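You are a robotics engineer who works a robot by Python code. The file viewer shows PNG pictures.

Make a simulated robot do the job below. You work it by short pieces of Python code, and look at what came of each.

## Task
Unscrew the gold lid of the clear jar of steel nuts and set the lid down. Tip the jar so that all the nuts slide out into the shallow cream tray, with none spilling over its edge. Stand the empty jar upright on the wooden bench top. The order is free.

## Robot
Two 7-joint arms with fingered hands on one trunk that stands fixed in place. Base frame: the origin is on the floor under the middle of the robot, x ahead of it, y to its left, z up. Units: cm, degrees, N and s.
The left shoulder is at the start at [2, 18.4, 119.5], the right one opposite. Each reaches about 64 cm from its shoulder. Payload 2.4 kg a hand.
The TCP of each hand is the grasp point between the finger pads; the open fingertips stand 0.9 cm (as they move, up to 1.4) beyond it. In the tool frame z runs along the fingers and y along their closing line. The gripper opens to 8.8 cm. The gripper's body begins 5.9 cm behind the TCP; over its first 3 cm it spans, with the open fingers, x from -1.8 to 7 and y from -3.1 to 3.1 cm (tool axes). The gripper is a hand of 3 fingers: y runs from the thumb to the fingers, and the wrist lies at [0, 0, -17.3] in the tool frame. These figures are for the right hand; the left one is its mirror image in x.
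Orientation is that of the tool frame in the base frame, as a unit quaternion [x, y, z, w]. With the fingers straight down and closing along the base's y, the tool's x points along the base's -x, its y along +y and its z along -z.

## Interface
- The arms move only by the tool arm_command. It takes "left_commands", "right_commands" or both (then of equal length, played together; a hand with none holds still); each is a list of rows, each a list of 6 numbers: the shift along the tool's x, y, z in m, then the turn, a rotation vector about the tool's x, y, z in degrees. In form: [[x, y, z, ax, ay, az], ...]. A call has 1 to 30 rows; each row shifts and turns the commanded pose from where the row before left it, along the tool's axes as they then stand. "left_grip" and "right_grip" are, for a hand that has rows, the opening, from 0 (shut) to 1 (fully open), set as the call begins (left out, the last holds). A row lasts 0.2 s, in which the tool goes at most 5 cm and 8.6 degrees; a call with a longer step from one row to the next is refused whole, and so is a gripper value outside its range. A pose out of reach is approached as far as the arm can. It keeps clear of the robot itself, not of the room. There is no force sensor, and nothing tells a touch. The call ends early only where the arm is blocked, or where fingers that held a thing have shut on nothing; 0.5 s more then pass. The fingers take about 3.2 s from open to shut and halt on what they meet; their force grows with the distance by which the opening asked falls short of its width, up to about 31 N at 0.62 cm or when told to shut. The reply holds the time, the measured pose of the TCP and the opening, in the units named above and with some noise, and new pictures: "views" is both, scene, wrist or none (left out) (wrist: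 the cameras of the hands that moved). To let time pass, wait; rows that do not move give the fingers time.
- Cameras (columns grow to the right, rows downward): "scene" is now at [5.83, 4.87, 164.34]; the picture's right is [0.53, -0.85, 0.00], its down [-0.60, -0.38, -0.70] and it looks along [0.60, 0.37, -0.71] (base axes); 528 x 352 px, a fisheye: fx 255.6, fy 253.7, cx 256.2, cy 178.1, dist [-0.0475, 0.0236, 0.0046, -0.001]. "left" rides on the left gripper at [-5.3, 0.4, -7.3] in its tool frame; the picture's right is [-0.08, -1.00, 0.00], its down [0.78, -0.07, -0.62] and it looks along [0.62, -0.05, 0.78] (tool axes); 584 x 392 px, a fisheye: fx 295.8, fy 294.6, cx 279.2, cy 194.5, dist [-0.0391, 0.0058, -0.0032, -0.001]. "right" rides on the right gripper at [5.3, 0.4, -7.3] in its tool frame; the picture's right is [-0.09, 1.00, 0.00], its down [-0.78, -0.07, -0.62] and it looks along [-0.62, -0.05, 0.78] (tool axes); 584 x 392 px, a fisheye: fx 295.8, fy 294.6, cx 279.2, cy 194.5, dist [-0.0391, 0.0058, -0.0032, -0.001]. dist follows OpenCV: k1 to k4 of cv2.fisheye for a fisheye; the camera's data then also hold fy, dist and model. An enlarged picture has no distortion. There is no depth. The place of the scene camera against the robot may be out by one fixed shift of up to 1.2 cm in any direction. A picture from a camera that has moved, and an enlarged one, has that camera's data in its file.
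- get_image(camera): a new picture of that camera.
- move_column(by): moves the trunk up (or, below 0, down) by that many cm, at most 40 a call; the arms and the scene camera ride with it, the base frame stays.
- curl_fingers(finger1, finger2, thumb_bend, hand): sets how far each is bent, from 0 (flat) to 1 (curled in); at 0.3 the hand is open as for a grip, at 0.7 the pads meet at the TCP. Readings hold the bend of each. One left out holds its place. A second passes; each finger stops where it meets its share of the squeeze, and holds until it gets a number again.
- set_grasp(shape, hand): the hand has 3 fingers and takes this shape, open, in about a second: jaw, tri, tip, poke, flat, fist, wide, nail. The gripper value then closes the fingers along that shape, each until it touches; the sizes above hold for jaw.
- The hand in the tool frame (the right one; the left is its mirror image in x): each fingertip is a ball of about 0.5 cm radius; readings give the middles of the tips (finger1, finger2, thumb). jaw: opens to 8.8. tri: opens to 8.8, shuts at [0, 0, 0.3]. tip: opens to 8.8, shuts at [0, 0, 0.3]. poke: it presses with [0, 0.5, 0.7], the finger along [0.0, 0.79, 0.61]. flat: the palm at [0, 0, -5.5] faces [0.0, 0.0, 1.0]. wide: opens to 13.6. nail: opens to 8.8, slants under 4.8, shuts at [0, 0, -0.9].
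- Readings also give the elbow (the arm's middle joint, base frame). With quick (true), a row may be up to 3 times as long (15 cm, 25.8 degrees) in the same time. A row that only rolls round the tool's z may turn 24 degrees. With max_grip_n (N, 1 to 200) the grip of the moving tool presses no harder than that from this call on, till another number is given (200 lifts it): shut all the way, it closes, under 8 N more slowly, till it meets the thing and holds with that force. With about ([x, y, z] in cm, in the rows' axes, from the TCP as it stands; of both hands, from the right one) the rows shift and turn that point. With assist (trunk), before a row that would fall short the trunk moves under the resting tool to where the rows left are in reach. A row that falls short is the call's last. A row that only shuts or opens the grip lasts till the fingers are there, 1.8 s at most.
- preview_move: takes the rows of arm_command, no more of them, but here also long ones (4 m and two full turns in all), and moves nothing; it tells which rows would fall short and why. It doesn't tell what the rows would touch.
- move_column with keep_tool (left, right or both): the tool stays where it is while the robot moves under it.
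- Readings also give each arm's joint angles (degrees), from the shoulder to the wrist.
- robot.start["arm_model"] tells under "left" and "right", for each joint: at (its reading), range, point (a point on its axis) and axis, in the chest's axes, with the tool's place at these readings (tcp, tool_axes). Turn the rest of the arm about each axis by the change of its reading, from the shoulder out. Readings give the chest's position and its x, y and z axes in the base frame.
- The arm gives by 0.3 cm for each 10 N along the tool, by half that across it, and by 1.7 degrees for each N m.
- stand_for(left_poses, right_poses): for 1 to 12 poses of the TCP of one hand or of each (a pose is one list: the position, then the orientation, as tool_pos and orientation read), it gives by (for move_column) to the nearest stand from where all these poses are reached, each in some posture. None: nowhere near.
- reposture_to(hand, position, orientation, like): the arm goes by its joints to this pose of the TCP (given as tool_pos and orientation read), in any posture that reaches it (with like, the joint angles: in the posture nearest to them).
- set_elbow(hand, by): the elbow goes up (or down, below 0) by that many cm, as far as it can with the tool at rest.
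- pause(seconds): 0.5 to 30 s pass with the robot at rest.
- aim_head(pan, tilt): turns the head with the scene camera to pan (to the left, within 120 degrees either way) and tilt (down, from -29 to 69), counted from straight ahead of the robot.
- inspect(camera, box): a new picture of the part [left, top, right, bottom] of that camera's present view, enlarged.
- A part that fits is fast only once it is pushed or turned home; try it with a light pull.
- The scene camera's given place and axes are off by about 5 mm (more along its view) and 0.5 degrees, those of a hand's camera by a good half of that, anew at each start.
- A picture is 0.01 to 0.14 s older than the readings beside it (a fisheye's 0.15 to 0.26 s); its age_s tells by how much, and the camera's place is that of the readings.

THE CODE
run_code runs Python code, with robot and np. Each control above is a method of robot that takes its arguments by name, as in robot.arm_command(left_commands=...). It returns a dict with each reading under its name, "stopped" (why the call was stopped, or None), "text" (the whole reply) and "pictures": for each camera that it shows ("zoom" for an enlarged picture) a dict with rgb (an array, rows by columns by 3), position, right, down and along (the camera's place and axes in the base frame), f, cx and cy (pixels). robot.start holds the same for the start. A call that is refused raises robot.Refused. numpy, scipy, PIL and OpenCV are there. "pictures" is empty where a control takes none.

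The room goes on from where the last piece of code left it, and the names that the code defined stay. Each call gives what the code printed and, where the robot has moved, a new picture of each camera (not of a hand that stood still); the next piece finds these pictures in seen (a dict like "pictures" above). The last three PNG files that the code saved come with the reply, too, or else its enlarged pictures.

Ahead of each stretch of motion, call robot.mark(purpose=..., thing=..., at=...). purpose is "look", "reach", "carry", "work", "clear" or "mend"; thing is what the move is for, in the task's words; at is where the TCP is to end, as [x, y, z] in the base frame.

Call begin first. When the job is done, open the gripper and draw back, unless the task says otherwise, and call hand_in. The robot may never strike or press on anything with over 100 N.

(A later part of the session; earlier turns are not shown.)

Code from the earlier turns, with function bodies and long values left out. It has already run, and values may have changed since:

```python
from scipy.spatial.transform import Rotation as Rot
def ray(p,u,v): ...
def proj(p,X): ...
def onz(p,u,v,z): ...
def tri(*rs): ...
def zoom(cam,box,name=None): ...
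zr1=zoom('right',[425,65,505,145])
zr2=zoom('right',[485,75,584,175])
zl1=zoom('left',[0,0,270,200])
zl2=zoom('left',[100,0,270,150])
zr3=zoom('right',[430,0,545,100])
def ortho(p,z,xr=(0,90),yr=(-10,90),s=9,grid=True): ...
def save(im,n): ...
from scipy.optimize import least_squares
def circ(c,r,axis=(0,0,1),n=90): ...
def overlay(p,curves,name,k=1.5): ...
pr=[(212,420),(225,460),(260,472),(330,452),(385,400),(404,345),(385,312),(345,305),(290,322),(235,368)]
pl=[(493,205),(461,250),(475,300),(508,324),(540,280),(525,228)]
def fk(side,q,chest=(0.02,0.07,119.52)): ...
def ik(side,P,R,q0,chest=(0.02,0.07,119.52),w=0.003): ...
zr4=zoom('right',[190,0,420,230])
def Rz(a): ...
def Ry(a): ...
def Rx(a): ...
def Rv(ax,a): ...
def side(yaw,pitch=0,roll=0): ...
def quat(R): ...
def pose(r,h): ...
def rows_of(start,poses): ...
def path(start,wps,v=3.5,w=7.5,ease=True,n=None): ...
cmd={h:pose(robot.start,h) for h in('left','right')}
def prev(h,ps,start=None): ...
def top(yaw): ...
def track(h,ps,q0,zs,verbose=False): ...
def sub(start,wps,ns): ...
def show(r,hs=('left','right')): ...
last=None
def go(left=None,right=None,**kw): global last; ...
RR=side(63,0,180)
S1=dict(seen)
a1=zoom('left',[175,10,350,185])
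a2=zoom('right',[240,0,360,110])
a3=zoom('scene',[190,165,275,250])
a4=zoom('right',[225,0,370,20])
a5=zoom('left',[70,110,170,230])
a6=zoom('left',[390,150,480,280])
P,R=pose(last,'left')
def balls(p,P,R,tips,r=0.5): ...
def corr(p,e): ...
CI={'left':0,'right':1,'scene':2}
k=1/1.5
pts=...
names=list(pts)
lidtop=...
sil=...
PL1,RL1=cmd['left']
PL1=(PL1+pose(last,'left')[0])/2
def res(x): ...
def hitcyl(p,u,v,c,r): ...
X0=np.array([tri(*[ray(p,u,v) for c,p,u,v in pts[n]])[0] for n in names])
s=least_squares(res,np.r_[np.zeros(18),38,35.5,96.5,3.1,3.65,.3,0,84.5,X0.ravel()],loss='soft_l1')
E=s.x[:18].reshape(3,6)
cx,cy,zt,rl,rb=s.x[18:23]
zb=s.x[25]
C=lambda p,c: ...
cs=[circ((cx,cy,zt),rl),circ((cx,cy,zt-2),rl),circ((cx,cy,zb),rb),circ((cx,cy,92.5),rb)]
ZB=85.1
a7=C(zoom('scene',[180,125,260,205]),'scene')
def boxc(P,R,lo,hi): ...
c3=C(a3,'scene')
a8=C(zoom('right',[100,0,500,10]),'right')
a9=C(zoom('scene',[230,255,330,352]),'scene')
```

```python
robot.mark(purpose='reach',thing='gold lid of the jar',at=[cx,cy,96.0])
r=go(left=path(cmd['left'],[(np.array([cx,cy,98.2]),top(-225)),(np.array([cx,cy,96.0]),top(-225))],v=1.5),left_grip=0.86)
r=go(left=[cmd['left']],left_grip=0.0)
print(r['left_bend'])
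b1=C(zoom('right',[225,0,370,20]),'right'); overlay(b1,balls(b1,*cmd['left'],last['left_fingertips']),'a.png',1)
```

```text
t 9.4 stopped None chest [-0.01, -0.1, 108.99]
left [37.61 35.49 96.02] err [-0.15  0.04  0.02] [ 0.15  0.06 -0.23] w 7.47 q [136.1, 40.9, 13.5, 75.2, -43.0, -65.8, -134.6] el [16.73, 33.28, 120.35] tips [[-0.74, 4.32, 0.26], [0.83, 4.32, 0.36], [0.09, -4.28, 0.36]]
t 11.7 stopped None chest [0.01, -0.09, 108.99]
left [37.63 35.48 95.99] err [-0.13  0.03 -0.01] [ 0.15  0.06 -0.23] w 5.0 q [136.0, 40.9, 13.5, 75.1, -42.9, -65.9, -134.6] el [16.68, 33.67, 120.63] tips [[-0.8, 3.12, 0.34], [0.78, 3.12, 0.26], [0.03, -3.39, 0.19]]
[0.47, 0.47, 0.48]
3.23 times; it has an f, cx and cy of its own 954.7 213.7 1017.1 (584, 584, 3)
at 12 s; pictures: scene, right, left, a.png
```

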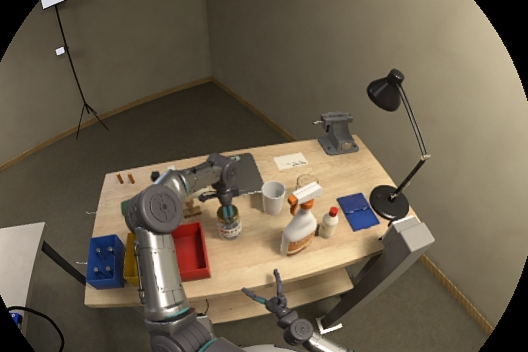

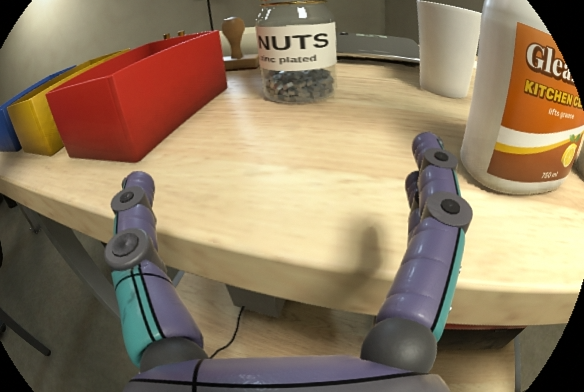

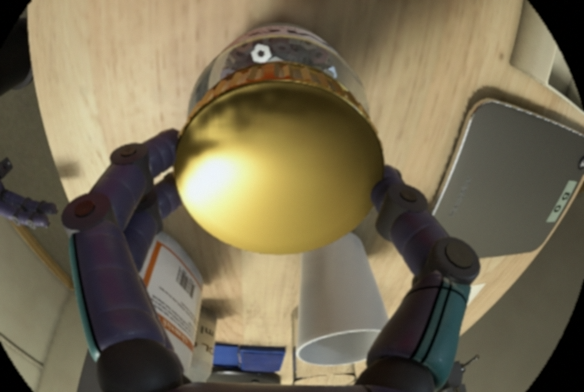

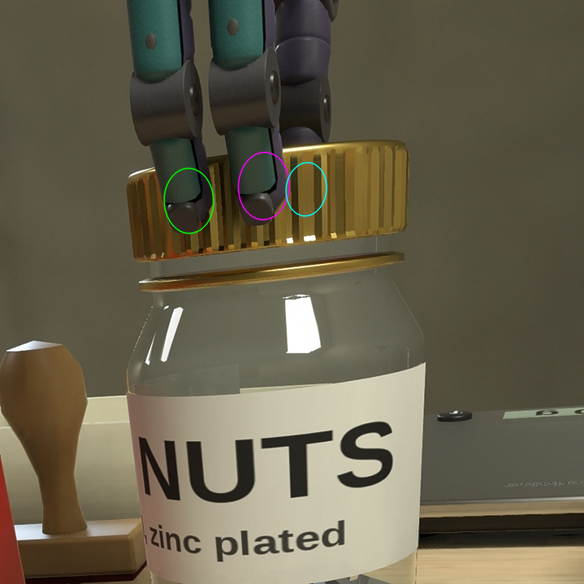

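```python
for j in [(31.5,26.8),(32.3,27.8),(33,28.7),(33.5,29.5)]:
    Pj=np.r_[j,96.0]; Pr=np.r_[j,90.3]+0.4*RR[:,2]
    r=robot.preview_move(left_commands=rows_of(cmd['left'],path(cmd['left'],[(Pj,top(-225))],n=6)),right_commands=rows_of(cmd['right'],path(cmd['right'],[(Pr,RR)],n=6)))
    ok=not any('short' in k for k in r); print(j,ok,ik('right',Pr,RR,last['right_joint angles'],(0,0,109))[0])
    if j==(32.3,27.8): assert ok
J2=np.array([32.3,27.8,ZB]); R0=top(-225); p0=cmd['left'][0]; p2=np.r_[J2[:2],96.0]
robot.mark(purpose='carry',thing='jar of nuts',at=p2.tolist())
d=p2-p0
r=go(left=path(cmd['left'],[(p0+0.04*d+[0,0,1.2],R0),(p0+0.5*d+[0,0,2],R0),(p0+0.97*d+[0,0,1.1],R0),(p2+[0,0,0.3],R0)],v=1.5)+[(p2,R0)])
```

```text
(31.5, 26.8) True [ 36.8  -17.21 107.    64.67 -47.37   9.57 -12.54]
(32.3, 27.8) True [ 35.21 -21.93 112.78  57.71 -49.27   4.52 -16.35]
(33, 28.7) True [ 47.04 -23.    97.02  50.56 -78.08  13.14  33.15]
(33.5, 29.5) False [ 52.07 -23.    90.12  50.05 -72.51  16.35  36.99]
t 14.0 stopped None chest [0.04, 0.1, 108.93]
left [32.17 27.72 96.16] err [-0.13 -0.08  0.16] [-0.09 -0.21 -0.18] w 4.9 q [150.9, 38.0, 9.6, 105.9, -47.6, -56.0, -114.1] el [13.27, 32.77, 124.36] tips [[-0.8, 3.12, 0.34], [0.8, 3.02, 0.35], [-0.01, -3.25, 0.2]]
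at 14 s; pictures: scene, left
```

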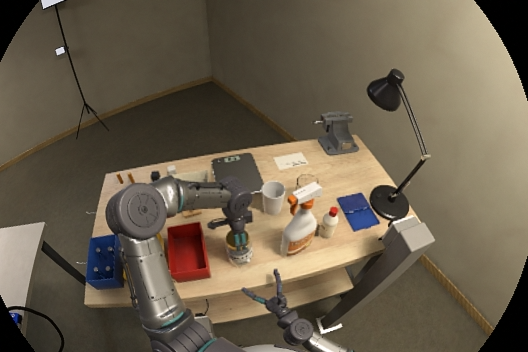

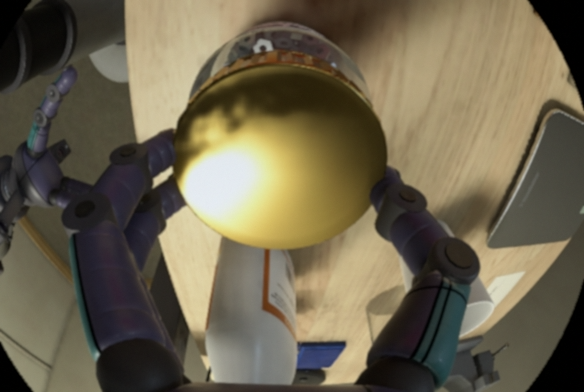

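```python
S2=dict(seen)
b2=C(zoom('right',[190,0,380,140]),'right'); b3=C(zoom('scene',[200,200,280,280]),'scene'); b4=C(zoom('left',[160,20,400,260]),'left')
def jarc(c,a=(0,0,1),lid=True):
    c=np.array(c,float);a=np.array(a,float)
    return ([circ(c+a*11.15,rl,a),circ(c+a*9.6,rl,a)] if lid else [circ(c+a*10.9,2.7,a),circ(c+a*9.2,3.0,a)])+[circ(c,rb-.3,a),circ(c+a*7.2,rb,a),circ(c+a*3.23,rb,a)]
cs=jarc([32.2,27.75,ZB])
overlay(b2,cs+balls(b2,*cmd['left'],last['left_fingertips']),'a.png'); overlay(b3,cs,'b.png'); overlay(b4,cs,'c.png')
```

```text
2.42 times; it has an f, cx and cy of its own 716.4 272.0 660.9 (584, 584, 3)
5.91 times; it has an f, cx and cy of its own 1509.5 369.1 -131.4 (528, 528, 3)
1.94 times; it has an f, cx and cy of its own 574.6 289.4 435.6 (584, 584, 3)
at 14 s; pictures: a.png, b.png, c.png
```

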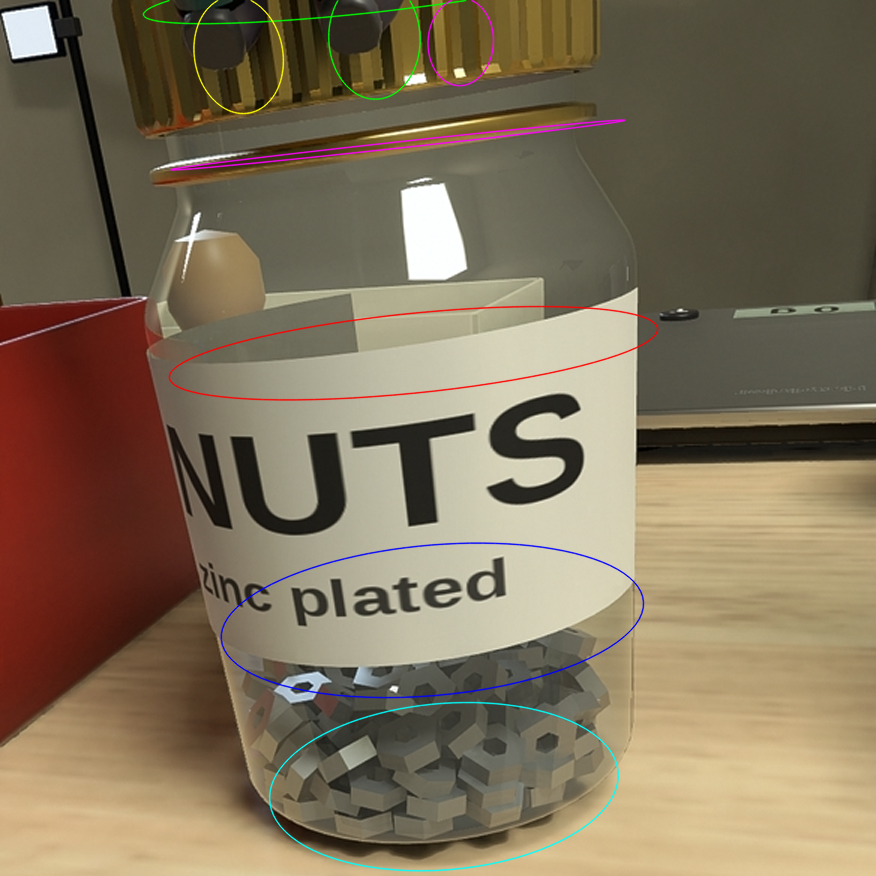

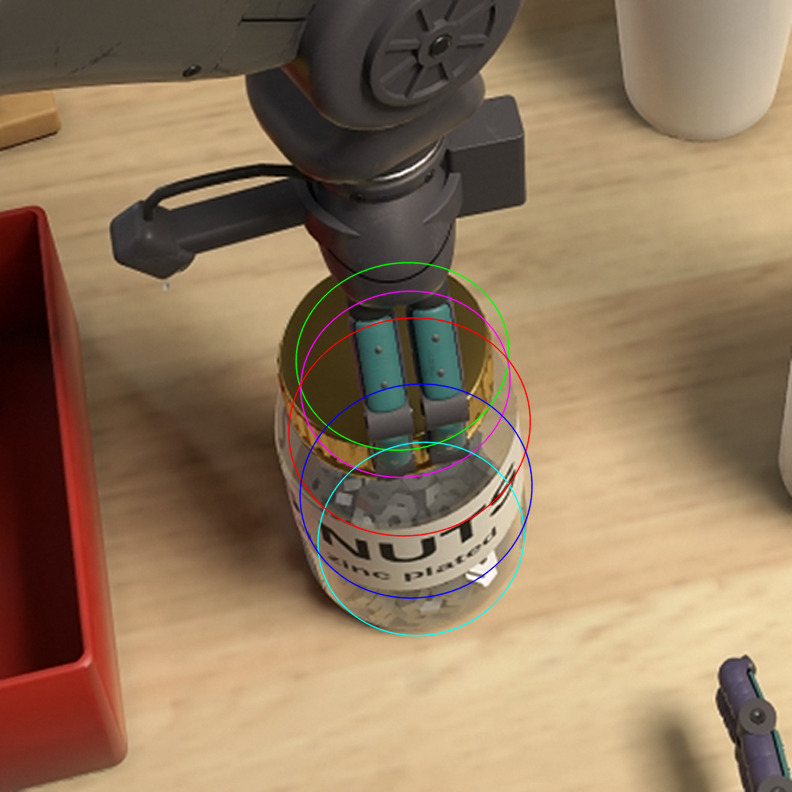

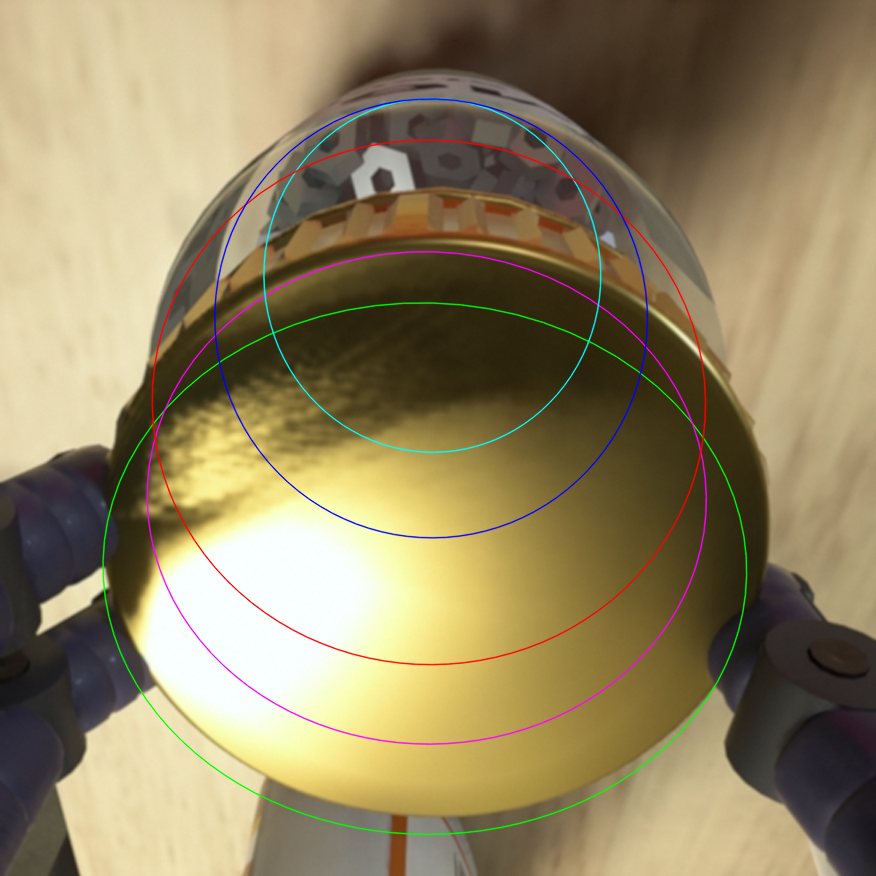

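```python
def fitjar(obs,x0,prior=None):
    def res(x):
        c=x[:3]; a=Rot.from_rotvec([x[3],x[4],0]).apply([0,0,1]); r=[]
        for p,h,rad,uvs in obs:
            cc=circ(c+a*h,rad,a,n=720); dist=np.linalg.norm(cc.mean(0)-p['position'])
            for u,v in uvs:
                o,d=ray(p,u,v); w=cc-o; r.append(np.linalg.norm(np.cross(w,d),axis=1).min())
        return r
    s=least_squares(res,x0); a=Rot.from_rotvec([s.x[3],s.x[4],0]).apply([0,0,1])
    print('base',s.x[:3],'axis',a.round(3).tolist(),'tilt',np.degrees(np.arccos(a[2])),'res',s.fun.max()); return s.x[:3],a
K=lambda l:[(u/1.5,v/1.5) for u,v in l]
c_,a_=fitjar([(b2,7.2,rb,K([(147,350),(638,288),(400,346),(250,363),(550,318)])),(b2,3.23,rb,K([(220,647),(635,585),(400,661)])),(b2,0,rb-.3,K([(420,842)])),(b2,9.6,rl-.05,K([(140,132),(598,67),(380,95)])),
 (b4,11.1,rl-.05,K([(105,545),(768,520),(440,240),(440,816),(200,738),(660,745)])),(b3,11.1,rl-.05,K([(279,365),(492,360)]))],[32.2,27.75,85.4,0,0])
print('lid centre',c_+a_*10.6, 'in tool',cmd['left'][1].T@(c_+a_*10.6-pose(last,'left')[0]))
print(b4['position'],C(S2['left'],'left')['position'])
```

```text
base [32.05 27.7  85.48] axis [-0.011, 0.042, 0.999] tilt 2.472758575373566 res 0.1829630223678423
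lid centre [31.94 28.14 96.07] in tool [-0.46 -0.13  0.09]
[ 28.43  31.08 103.06] [ 28.43  31.08 103.06]
at 14 s; pictures: none, as the robot has not moved
```

```python
J2=np.array([32.05,27.7,ZB])
dR=Rot.align_vectors([[0,0,1]],[a_])[0].as_matrix()
Pn=J2+dR@(cmd['left'][0]-c_); Rn=dR@cmd['left'][1]
Pr=J2+[0,0,5.2]+0.4*RR[:,2]
robot.mark(purpose='reach',thing='jar of nuts (hold it)',at=Pr.tolist())
psr=path(cmd['right'],[(Pr-5*RR[:,2],RR),(Pr,RR)],v=1.6)
psl=path(cmd['left'],[(Pn,Rn)],n=3); psl+= [psl[-1]]*(len(psr)-3)
r=go(psl,psr)
b2=C(zoom('right',[130,0,450,280]),'right'); b3=C(zoom('scene',[200,205,290,295]),'scene')
overlay(b2,jarc(J2),'a.png'); overlay(b3,jarc(J2),'b.png')
```

```text
t 17.0 stopped None chest [-0.01, 0.01, 109.07]
left [32.36 27.42 95.99] err [-0.05  0.06  0.38] [-0.38  0.04 -0.07] w 4.89 q [149.4, 35.3, 10.2, 105.8, -48.0, -55.5, -112.2] el [14.42, 32.08, 124.5] tips [[-0.8, 3.12, 0.34], [0.8, 3.02, 0.35], [-0.01, -3.25, 0.2]]
right [32.23 27.9  90.24] err [-0.   -0.16 -0.06] [-0.18 -0.25  0.06] w 8.83 q [54.0, -18.0, 84.5, 60.1, -59.7, 22.8, 28.7] el [19.5, -8.34, 95.78] tips [[0.83, 4.91, 0.37], [-0.74, 4.82, 0.37], [0.04, -5.0, 0.3]]
1.29 times; it has an f, cx and cy of its own 380.8 265.0 408.1 (584, 584, 3)
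5.09 times; it has an f, cx and cy of its own 1302.2 328.2 -139.1 (528, 528, 3)
at 17 s; pictures: scene, right, left, a.png, b.png
```

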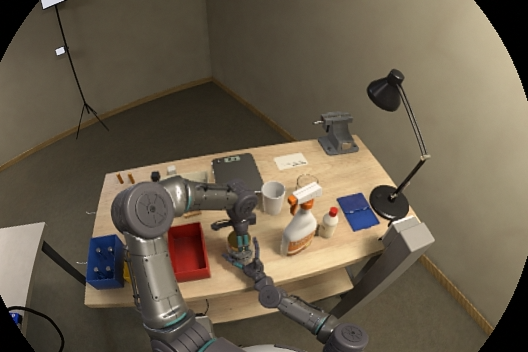

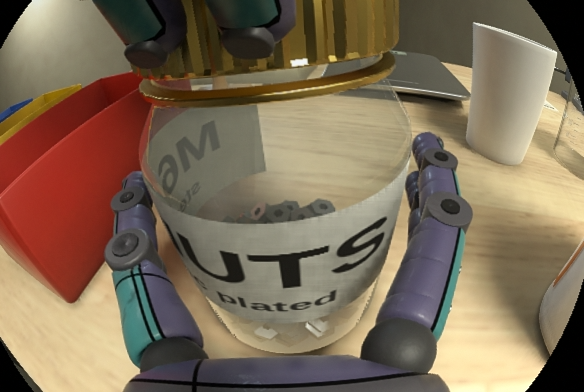

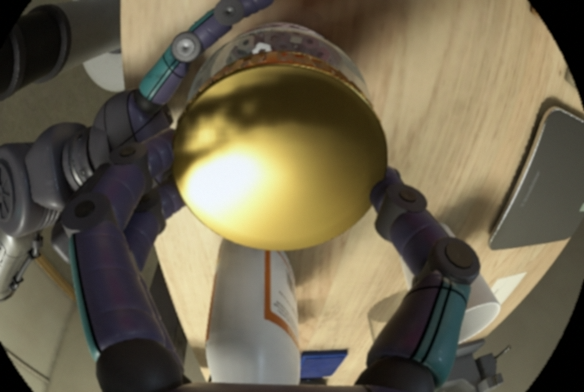

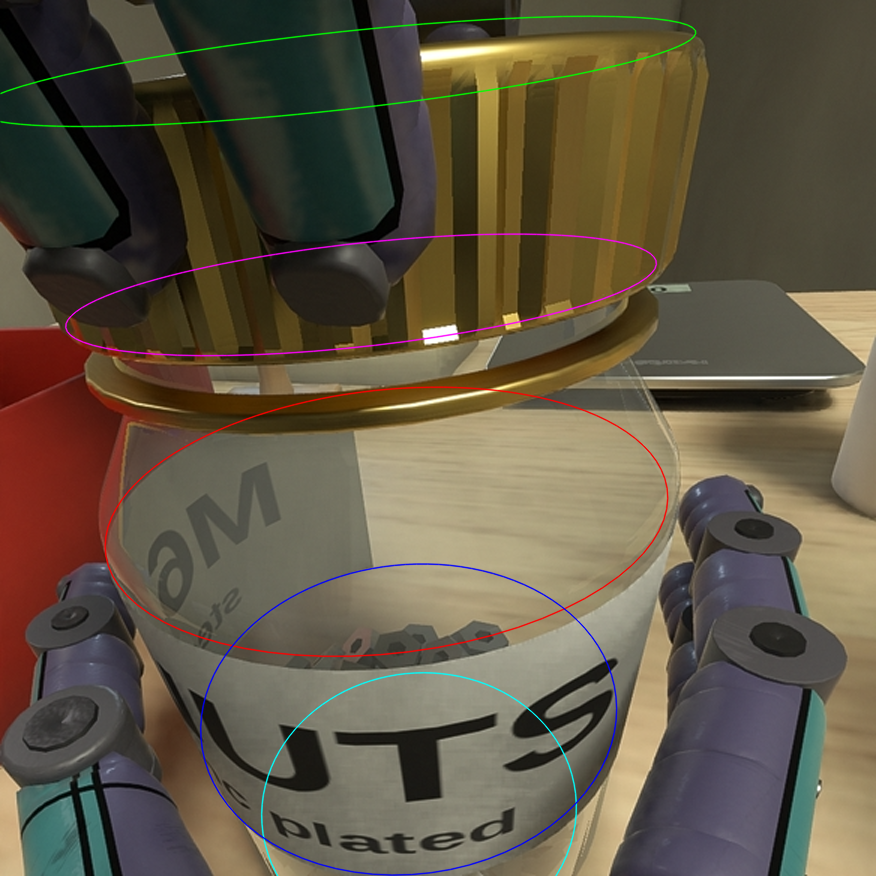

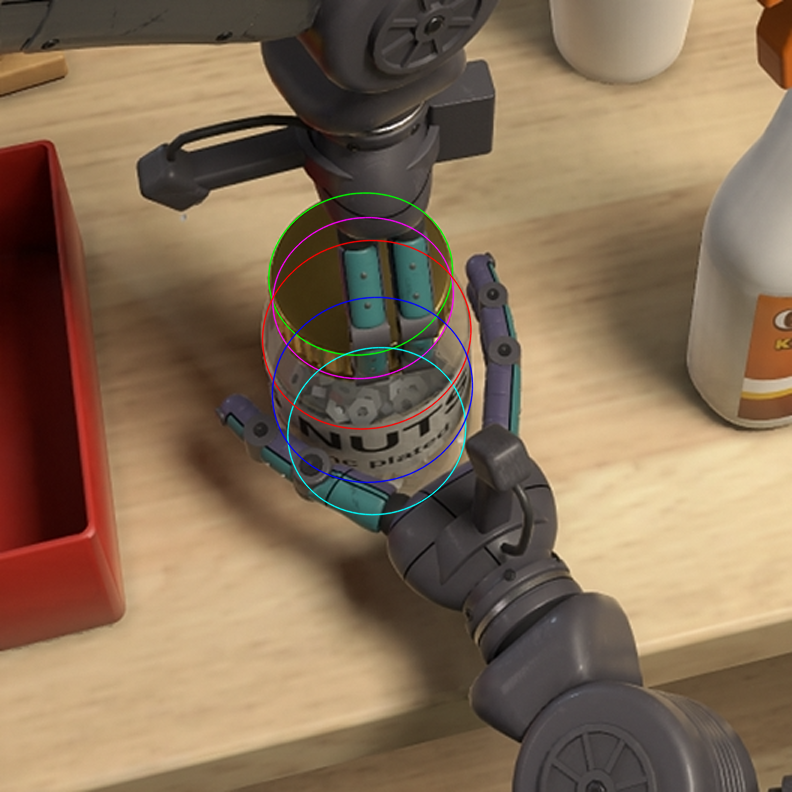

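```python
r=go(right=[cmd['right']],right_grip=0.0); show(r,['left']); print(r['right_bend'])
b2=C(zoom('right',[130,0,450,280]),'right'); b3=C(zoom('scene',[200,205,290,295]),'scene'); b4=C(zoom('left',[160,20,400,260]),'left')
overlay(b2,jarc(J2),'a.png'); overlay(b3,jarc(J2),'b.png'); overlay(b4,jarc(J2),'c.png')
```

```text
t 18.8 stopped None chest [-0.02, 0.01, 109.07]
right [32.3  27.9  90.34] err [ 0.07 -0.16  0.04] [-0.36 -0.18  0.02] w 6.24 q [53.9, -18.1, 84.4, 60.1, -59.5, 23.0, 28.4] el [19.5, -8.34, 95.78] tips [[0.78, 3.78, 0.38], [-0.76, 3.81, 0.34], [0.0, -3.67, 0.35]]
t 18.8 stopped None chest [-0.02, 0.01, 109.07]
left [32.36 27.42 95.99] err [-0.05  0.06  0.38] [-0.38  0.04 -0.18] w 4.89 q [149.4, 35.2, 10.2, 105.8, -47.9, -55.5, -112.1] el [14.42, 32.08, 124.5] tips [[-0.8, 3.12, 0.34], [0.8, 3.02, 0.35], [-0.01, -3.25, 0.2]]
[0.41, 0.41, 0.43]
1.29 times; it has an f, cx and cy of its own 380.8 265.0 408.1 (584, 584, 3)
5.09 times; it has an f, cx and cy of its own 1302.2 328.2 -139.1 (528, 528, 3)
1.94 times; it has an f, cx and cy of its own 574.6 289.4 435.6 (584, 584, 3)
at 19 s; pictures: scene, right, a.png, b.png, c.png
```

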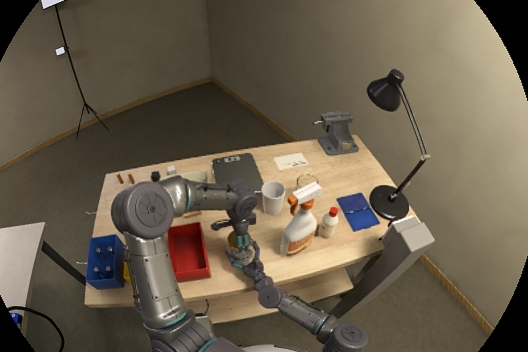

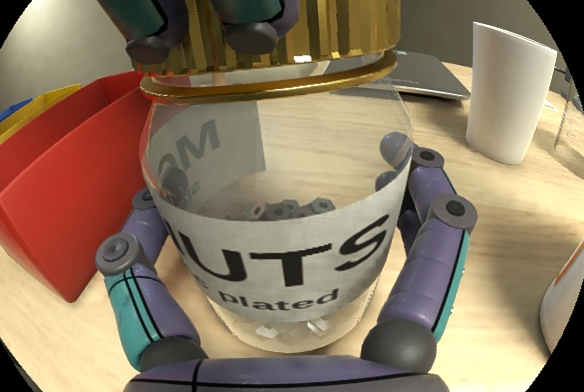

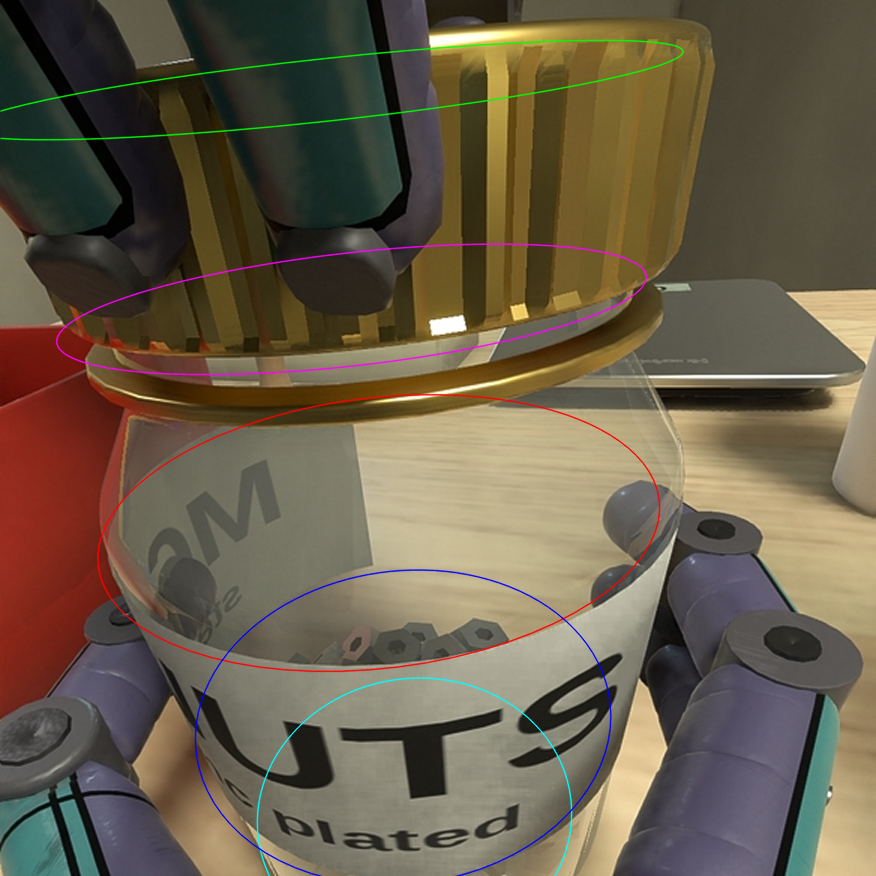

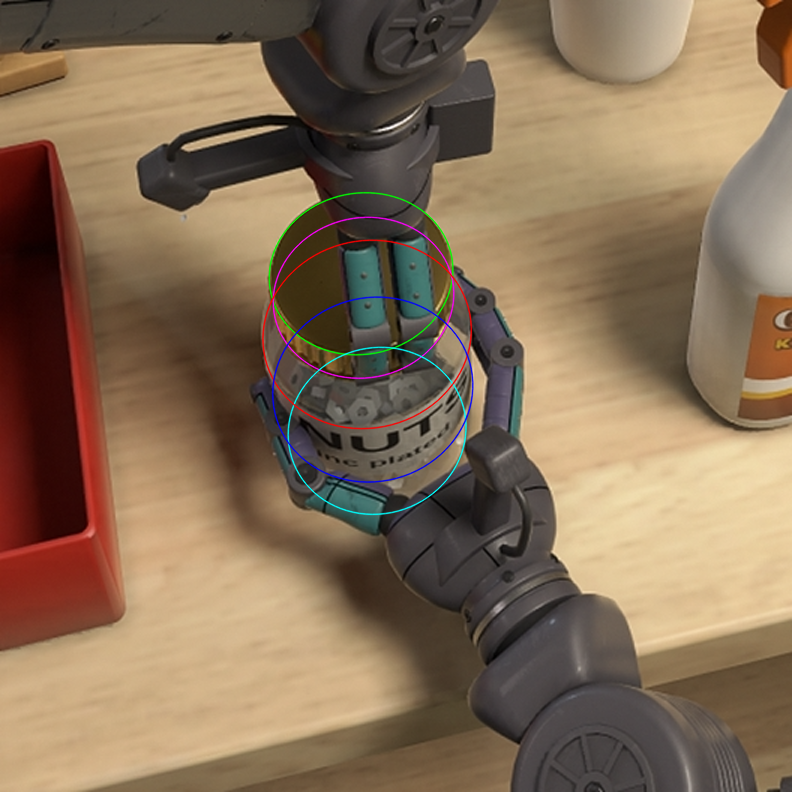

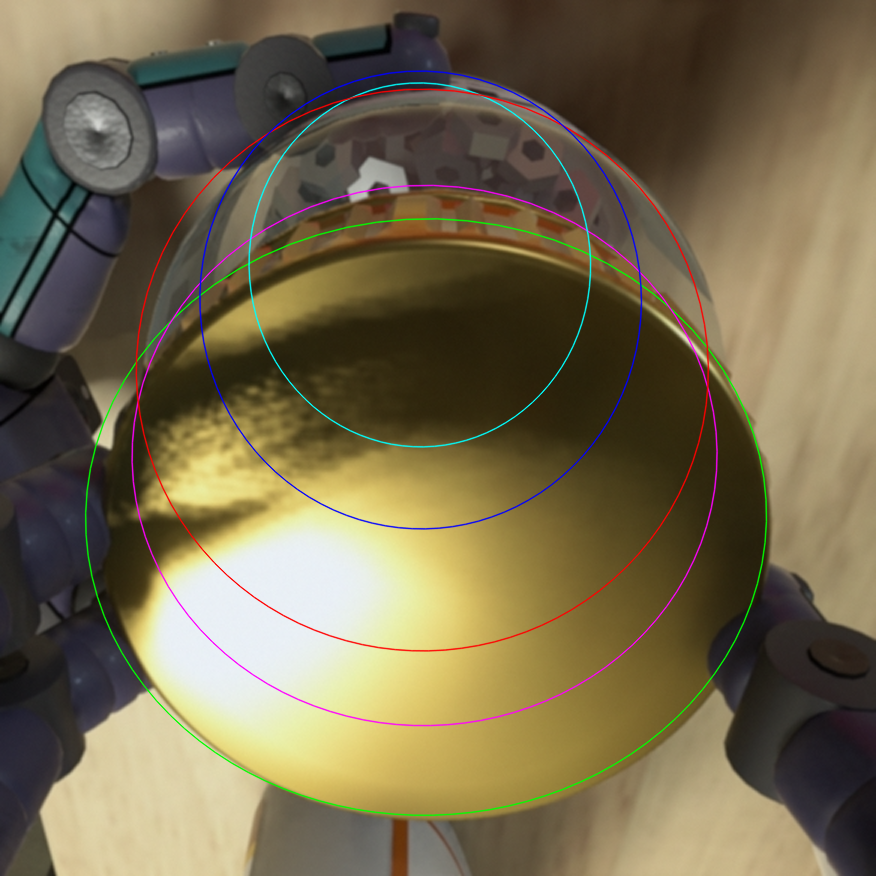

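```python
AX=np.array([32.17,27.65,0]); U0=(cmd['left'][0].copy(),cmd['left'][1].copy())
def unscrew(a,rise): 
    return (AX+Rz(a)@(U0[0]-AX)+[0,0,rise],Rz(a)@U0[1])
for tot in (300,330,360): print(tot,prev('left',[unscrew(a,0.3) for a in np.linspace(0,tot,25)[1:]])[:160])
robot.mark(purpose='work',thing='gold lid (unscrew)',at=unscrew(300,0.5)[0].tolist())
r=go(left=[unscrew(a,0.15+0.3*a/360) for a in [3,8]+list(np.linspace(16,96,11))])
show(r,['right'])
b2=C(zoom('right',[130,0,450,280]),'right'); overlay(b2,jarc(J2),'a.png')
```

```text
300 ok: every row is in reach
left fingertips at the last pose, as now bent (base frame): [[29.2, 28.9, 95.7], [28.9, 27.3, 95.6], [35.1, 26.5, 95.9]]
330 ok: every row is in reach
left fingertips at the last pose, as now bent (base frame): [[29.0, 27.3, 95.7], [29.5, 25.8, 95.6], [35.3, 28.1, 95.9]]
360 ok: every row is in reach
left fingertips at the last pose, as now bent (base frame): [[29.6, 25.8, 95.7], [30.8, 24.7, 95.6], [34.6, 29.7, 95.9]]
t 21.8 stopped None chest [0.01, 0.01, 109.07]
left [32.49 27.97 96.06] err [0.06 0.05 0.22] [-0.57 -0.08 -0.07] w 4.94 q [149.7, 19.7, -6.4, 102.8, -17.3, -47.5, -42.3] el [15.58, 26.84, 126.98] tips [[-0.76, 3.26, 0.27], [0.8, 3.02, 0.35], [-0.01, -3.25, 0.2]]
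t 21.8 stopped None chest [0.01, 0.01, 109.07]
right [32.34 27.89 90.34] err [ 0.11 -0.17  0.04] [ 0.04 -0.3   0.28] w 6.09 q [54.0, -18.0, 84.5, 60.1, -59.8, 22.6, 28.8] el [19.5, -8.34, 95.78] tips [[0.78, 3.78, 0.38], [-0.76, 3.81, 0.34], [-0.05, -3.76, 0.2]]
1.29 times; it has an f, cx and cy of its own 380.8 265.0 408.1 (584, 584, 3)
at 22 s; pictures: scene, right, left, a.png
```

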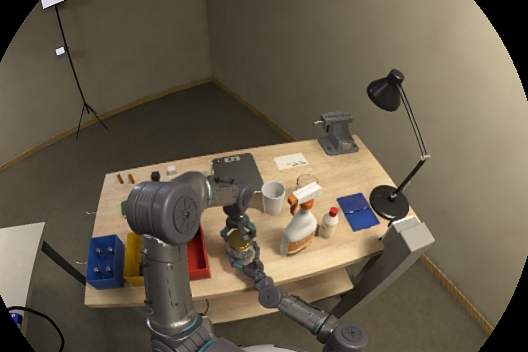

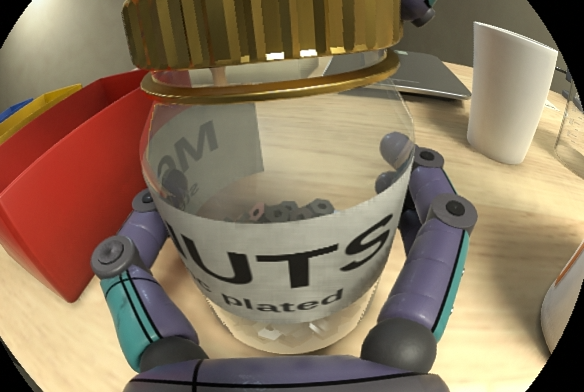

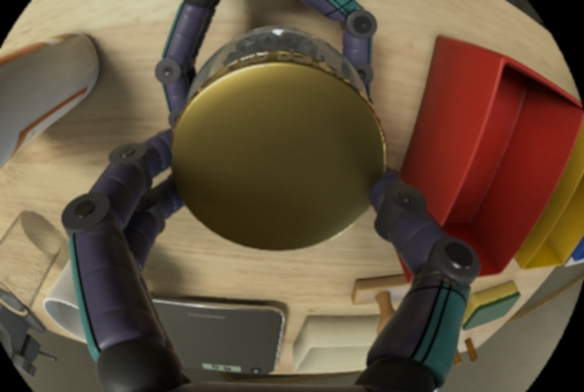

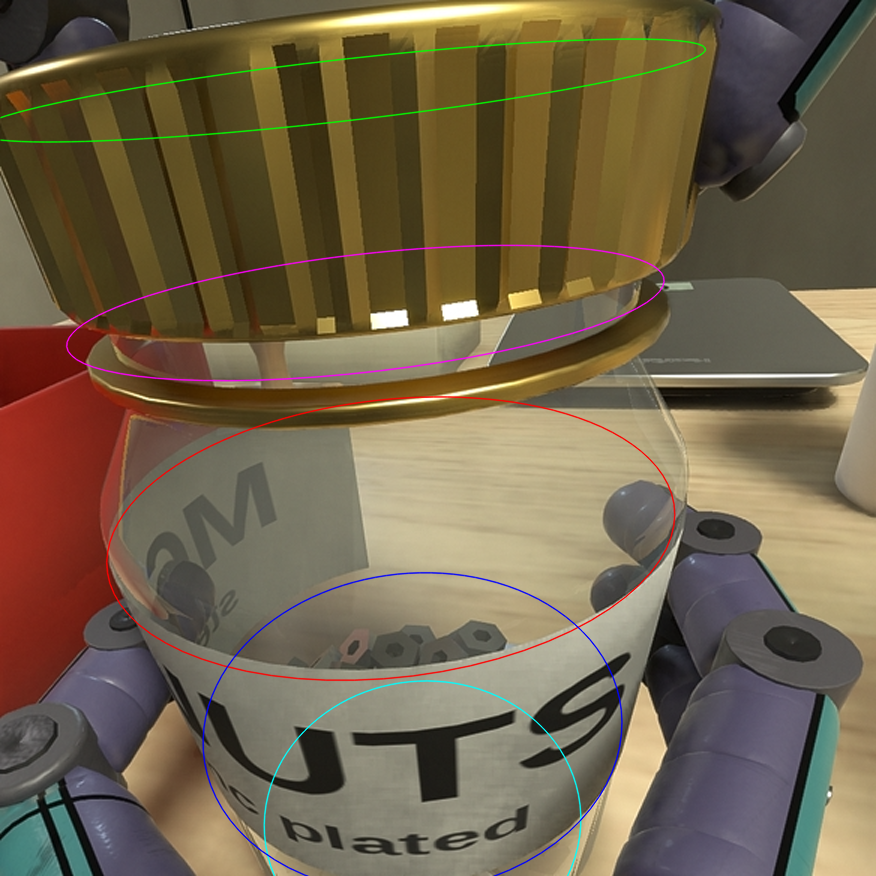

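```python
r=go(left=[unscrew(a,0.23+0.6*(a-96)/234) for a in np.linspace(96,330,29)[1:]])
show(r,['right'])
b2=C(zoom('right',[130,0,450,200]),'right'); overlay(b2,[],'a.png')
```

```text
t 27.8 stopped None chest [0.09, -0.01, 108.81]
left [32.14 27.29 96.66] err [-0.1   0.01  0.22] [-0.15 -0.01 -0.2 ] w 4.92 q [141.4, -15.1, -34.1, 107.6, 39.5, -50.2, 147.3] el [18.21, 13.44, 126.08] tips [[-0.76, 3.26, 0.27], [0.8, 3.02, 0.35], [-0.01, -3.25, 0.2]]
t 27.8 stopped None chest [0.09, -0.01, 108.81]
right [32.33 27.89 90.33] err [ 0.1  -0.17  0.03] [-0.   -0.4  -0.04] w 6.09 q [54.1, -18.0, 84.4, 60.3, -59.2, 22.9, 28.2] el [19.53, -8.77, 95.76] tips [[0.78, 3.78, 0.38], [-0.76, 3.81, 0.34], [0.07, -3.64, 0.2]]
1.29 times; it has an f, cx and cy of its own 380.8 265.0 469.9 (584, 584, 3)
at 28 s; pictures: scene, right, left, a.png
```

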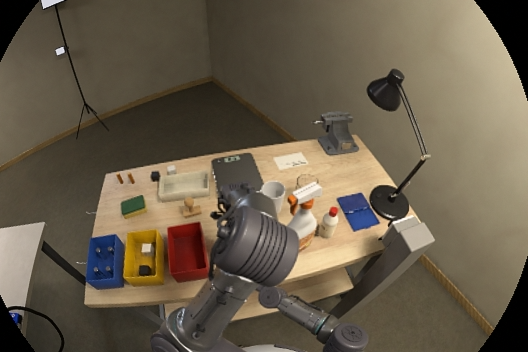

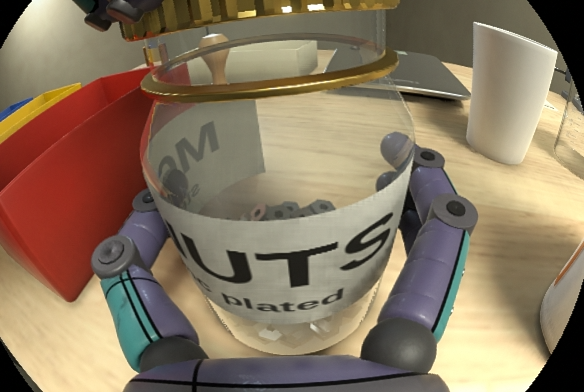

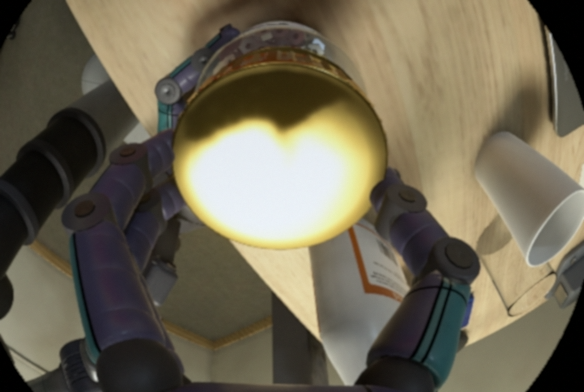

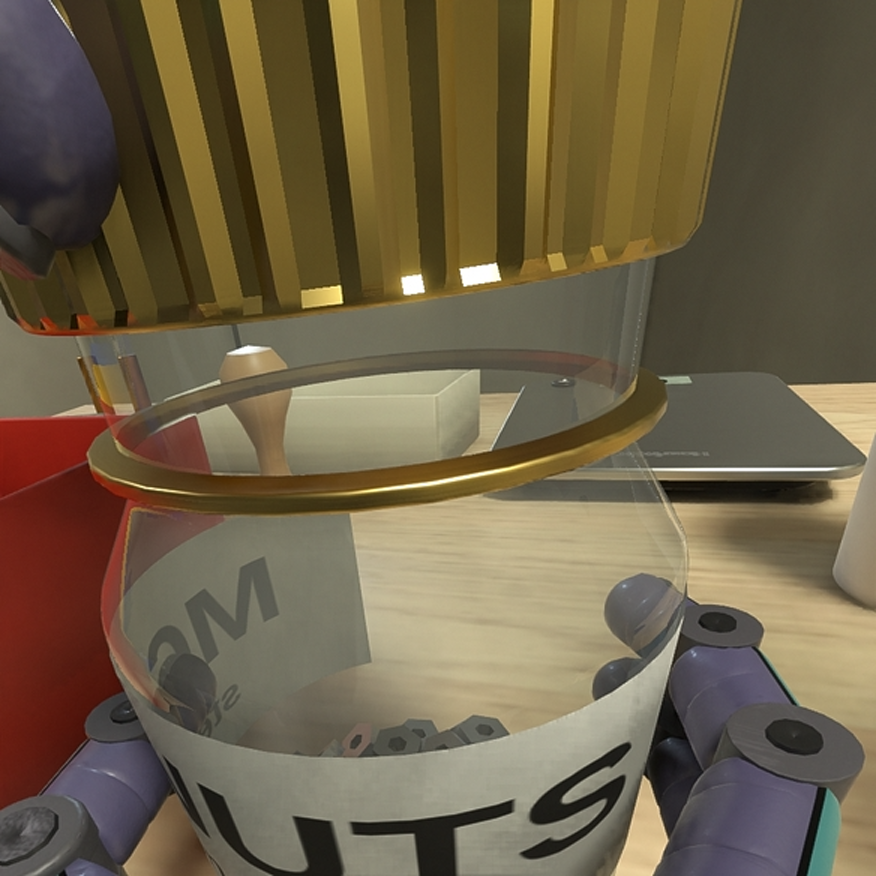

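```python
t1=C(zoom('scene',[140,150,230,240]),'scene'); t2=C(zoom('scene',[80,130,300,310]),'scene'); t3=C(zoom('right',[150,15,340,95]),'right')
overlay(t1,[],'b.png')
robot.mark(purpose='work',thing='gold lid (lift off)',at=unscrew(330,3.5)[0].tolist())
r=go(left=[unscrew(331.5,1.2),unscrew(333,1.55)]); show(r,['right'])
b2=C(zoom('right',[130,0,450,200]),'right'); overlay(b2,[],'a.png')
```

```text
5.12 times; it has an f, cx and cy of its own 1308.9 662.7 165.0 (528, 528, 3)
1.78 times; it has an f, cx and cy of its own 454.1 439.9 151.6 (528, 528, 3)
2.45 times; it has an f, cx and cy of its own 724.9 406.4 703.9 (584, 584, 3)
t 28.7 stopped None chest [0.1, -0.01, 108.81]
left [32.18 27.33 97.36] err [-0.08  0.05  0.2 ] [-0.18  0.09  0.18] w 4.92 q [141.6, -15.9, -35.2, 106.8, 39.6, -52.2, 150.0] el [18.32, 13.13, 126.07] tips [[-0.76, 3.26, 0.27], [0.8, 3.02, 0.35], [-0.01, -3.25, 0.2]]
t 28.7 stopped None chest [0.1, -0.01, 108.81]
right [32.39 27.99 90.3 ] err [ 0.16 -0.07  0.  ] [-0.25 -0.21  0.13] w 6.09 q [54.1, -18.0, 84.5, 60.3, -59.2, 22.8, 28.3] el [19.53, -8.77, 95.76] tips [[0.78, 3.78, 0.38], [-0.76, 3.81, 0.34], [0.07, -3.64, 0.2]]
1.29 times; it has an f, cx and cy of its own 380.8 265.0 469.9 (584, 584, 3)
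at 29 s; pictures: scene, right, left, b.png, a.png
```

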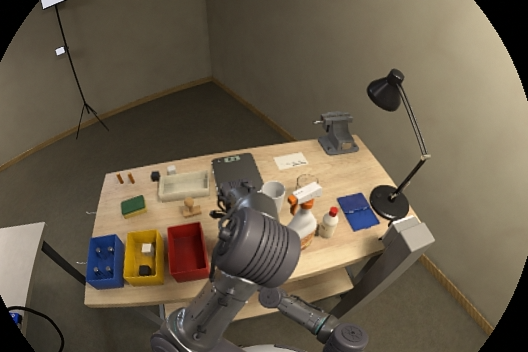

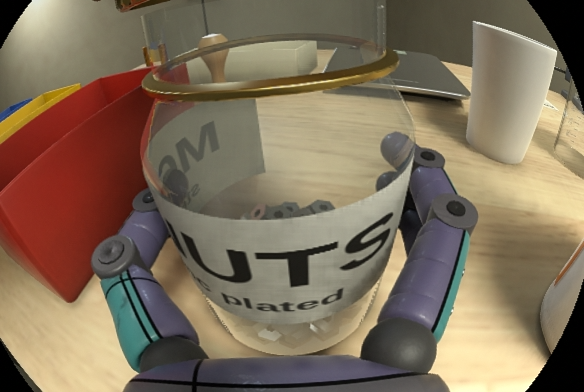

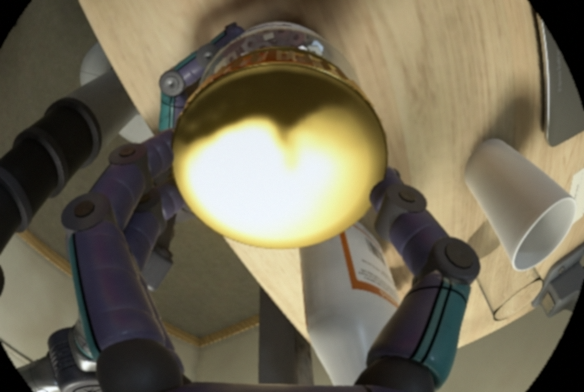

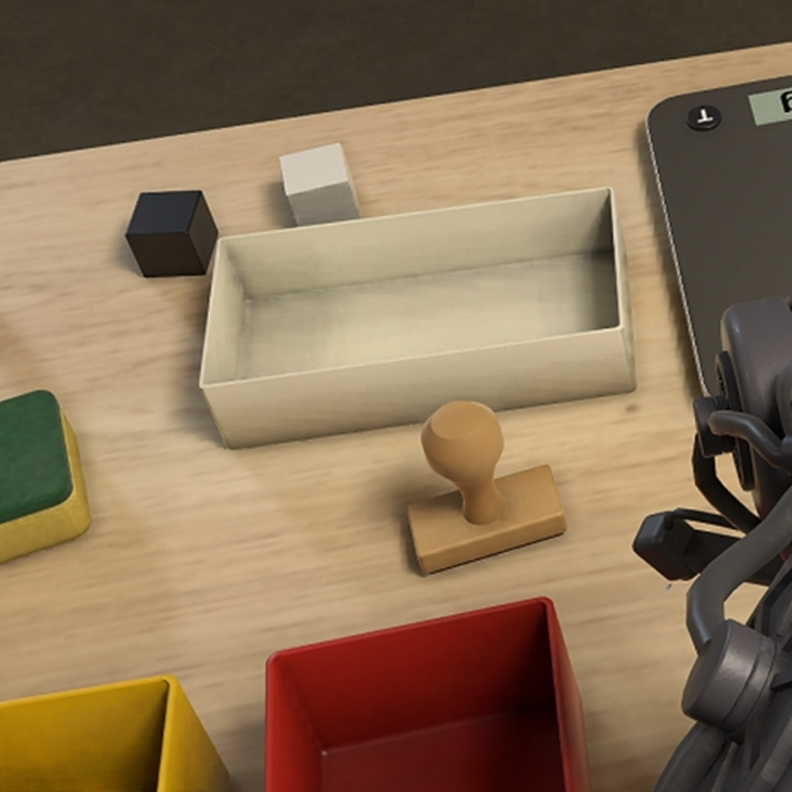

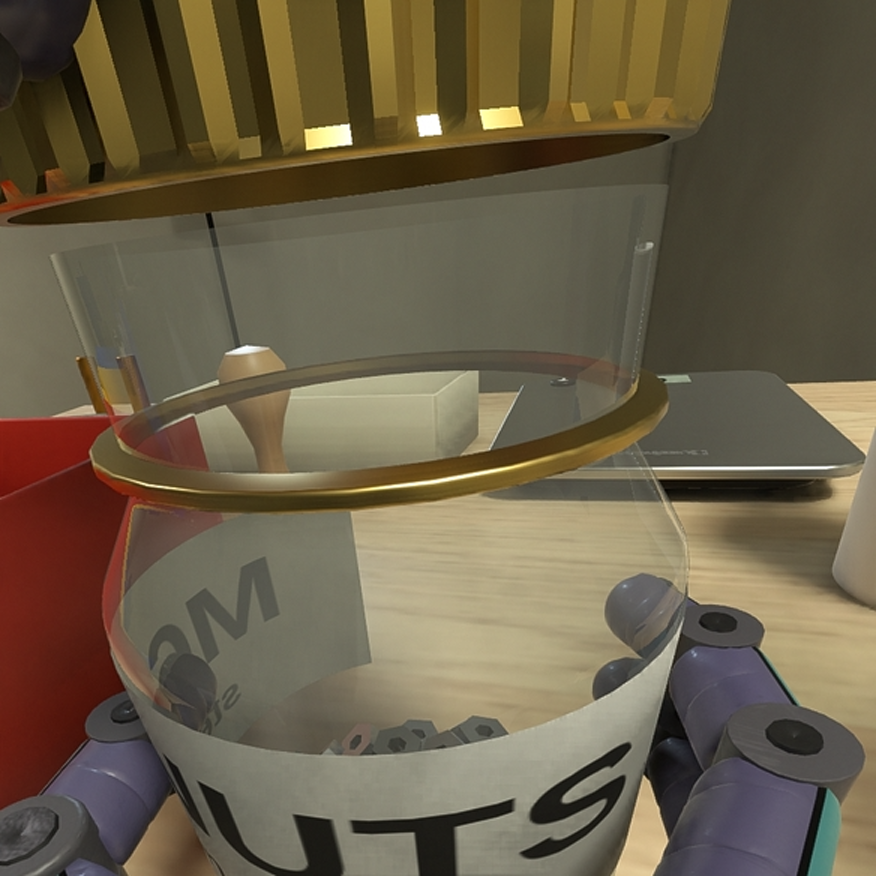

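```python
zl1c=C(zl1,'left'); zr2c=C(zr2,'right'); a4c=C(a4,'right')
print('NL',tri(ray(t1,201/1.5,386/1.5),ray(zl1c,226,310),ray(zr2c,416,453)))
print('NR',tri(ray(t1,620/1.5,327/1.5),ray(zl1c,298,98),ray(zr2c,264,543),ray(b2,435/1.5,394/1.5)))
print('FR',tri(ray(t1,612/1.5,188/1.5),ray(zr2c,275,578),ray(b2,478/1.5,371/1.5),ray(C(S1['left'],'left'),563,95)))
print('FL',tri(ray(t1,218/1.5,239/1.5),ray(zl1c,85,186)))
print('stamp top',tri(ray(t1,460/1.5,420/1.5),ray(a4c,52/1.5,519/1.5)))
for z in (89.4,89.7):
    print(z,[onz(t1,u/1.5,v/1.5,z)[:2] for u,v in[(201,386),(620,327),(612,188),(218,239)]])
print([onz(t1,u/1.5,v/1.5,ZB)[:2] for u,v in[(226,447),(636,389),(566,530),(425,575)]])
print('floor',[onz(t1,u/1.5,v/1.5,ZB+.3)[:2] for u,v in[(246,299),(613,250)]])
save(ortho(t2,ZB,xr=(15,65),yr=(15,80),s=15),'a.png'); save(ortho(C(S1['scene'],'scene'),ZB,xr=(15,65),yr=(5,70),s=15),'b.png')
```

```text
NL (array([34.  , 64.49, 89.19]), [0.06, 0.06, 0.07])
NR (array([46.3 , 51.17, 89.15]), [0.09, 0.07, 0.14, 0.06])
FR (array([54.  , 58.32, 88.45]), [0.29, 0.42, 0.08, 0.62])
FL (array([40.8 , 70.9 , 89.16]), [0.0, 0.0])
stamp top (array([36.76, 50.95, 92.74]), [0.02, 0.02])
89.4 [array([33.95, 64.36]), array([46.23, 51.08]), array([53.02, 57.21]), array([40.67, 70.66])]
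89.7 [array([33.82, 64.08]), array([46.04, 50.87]), array([52.8 , 56.97]), array([40.51, 70.36])]
[array([33.94, 64.54]), array([46.34, 51.01]), array([38.48, 48.45]), array([33.52, 52.  ])]
floor [array([40.72, 70.43]), array([52.58, 57.52])]
at 29 s; pictures: a.png, b.png
```

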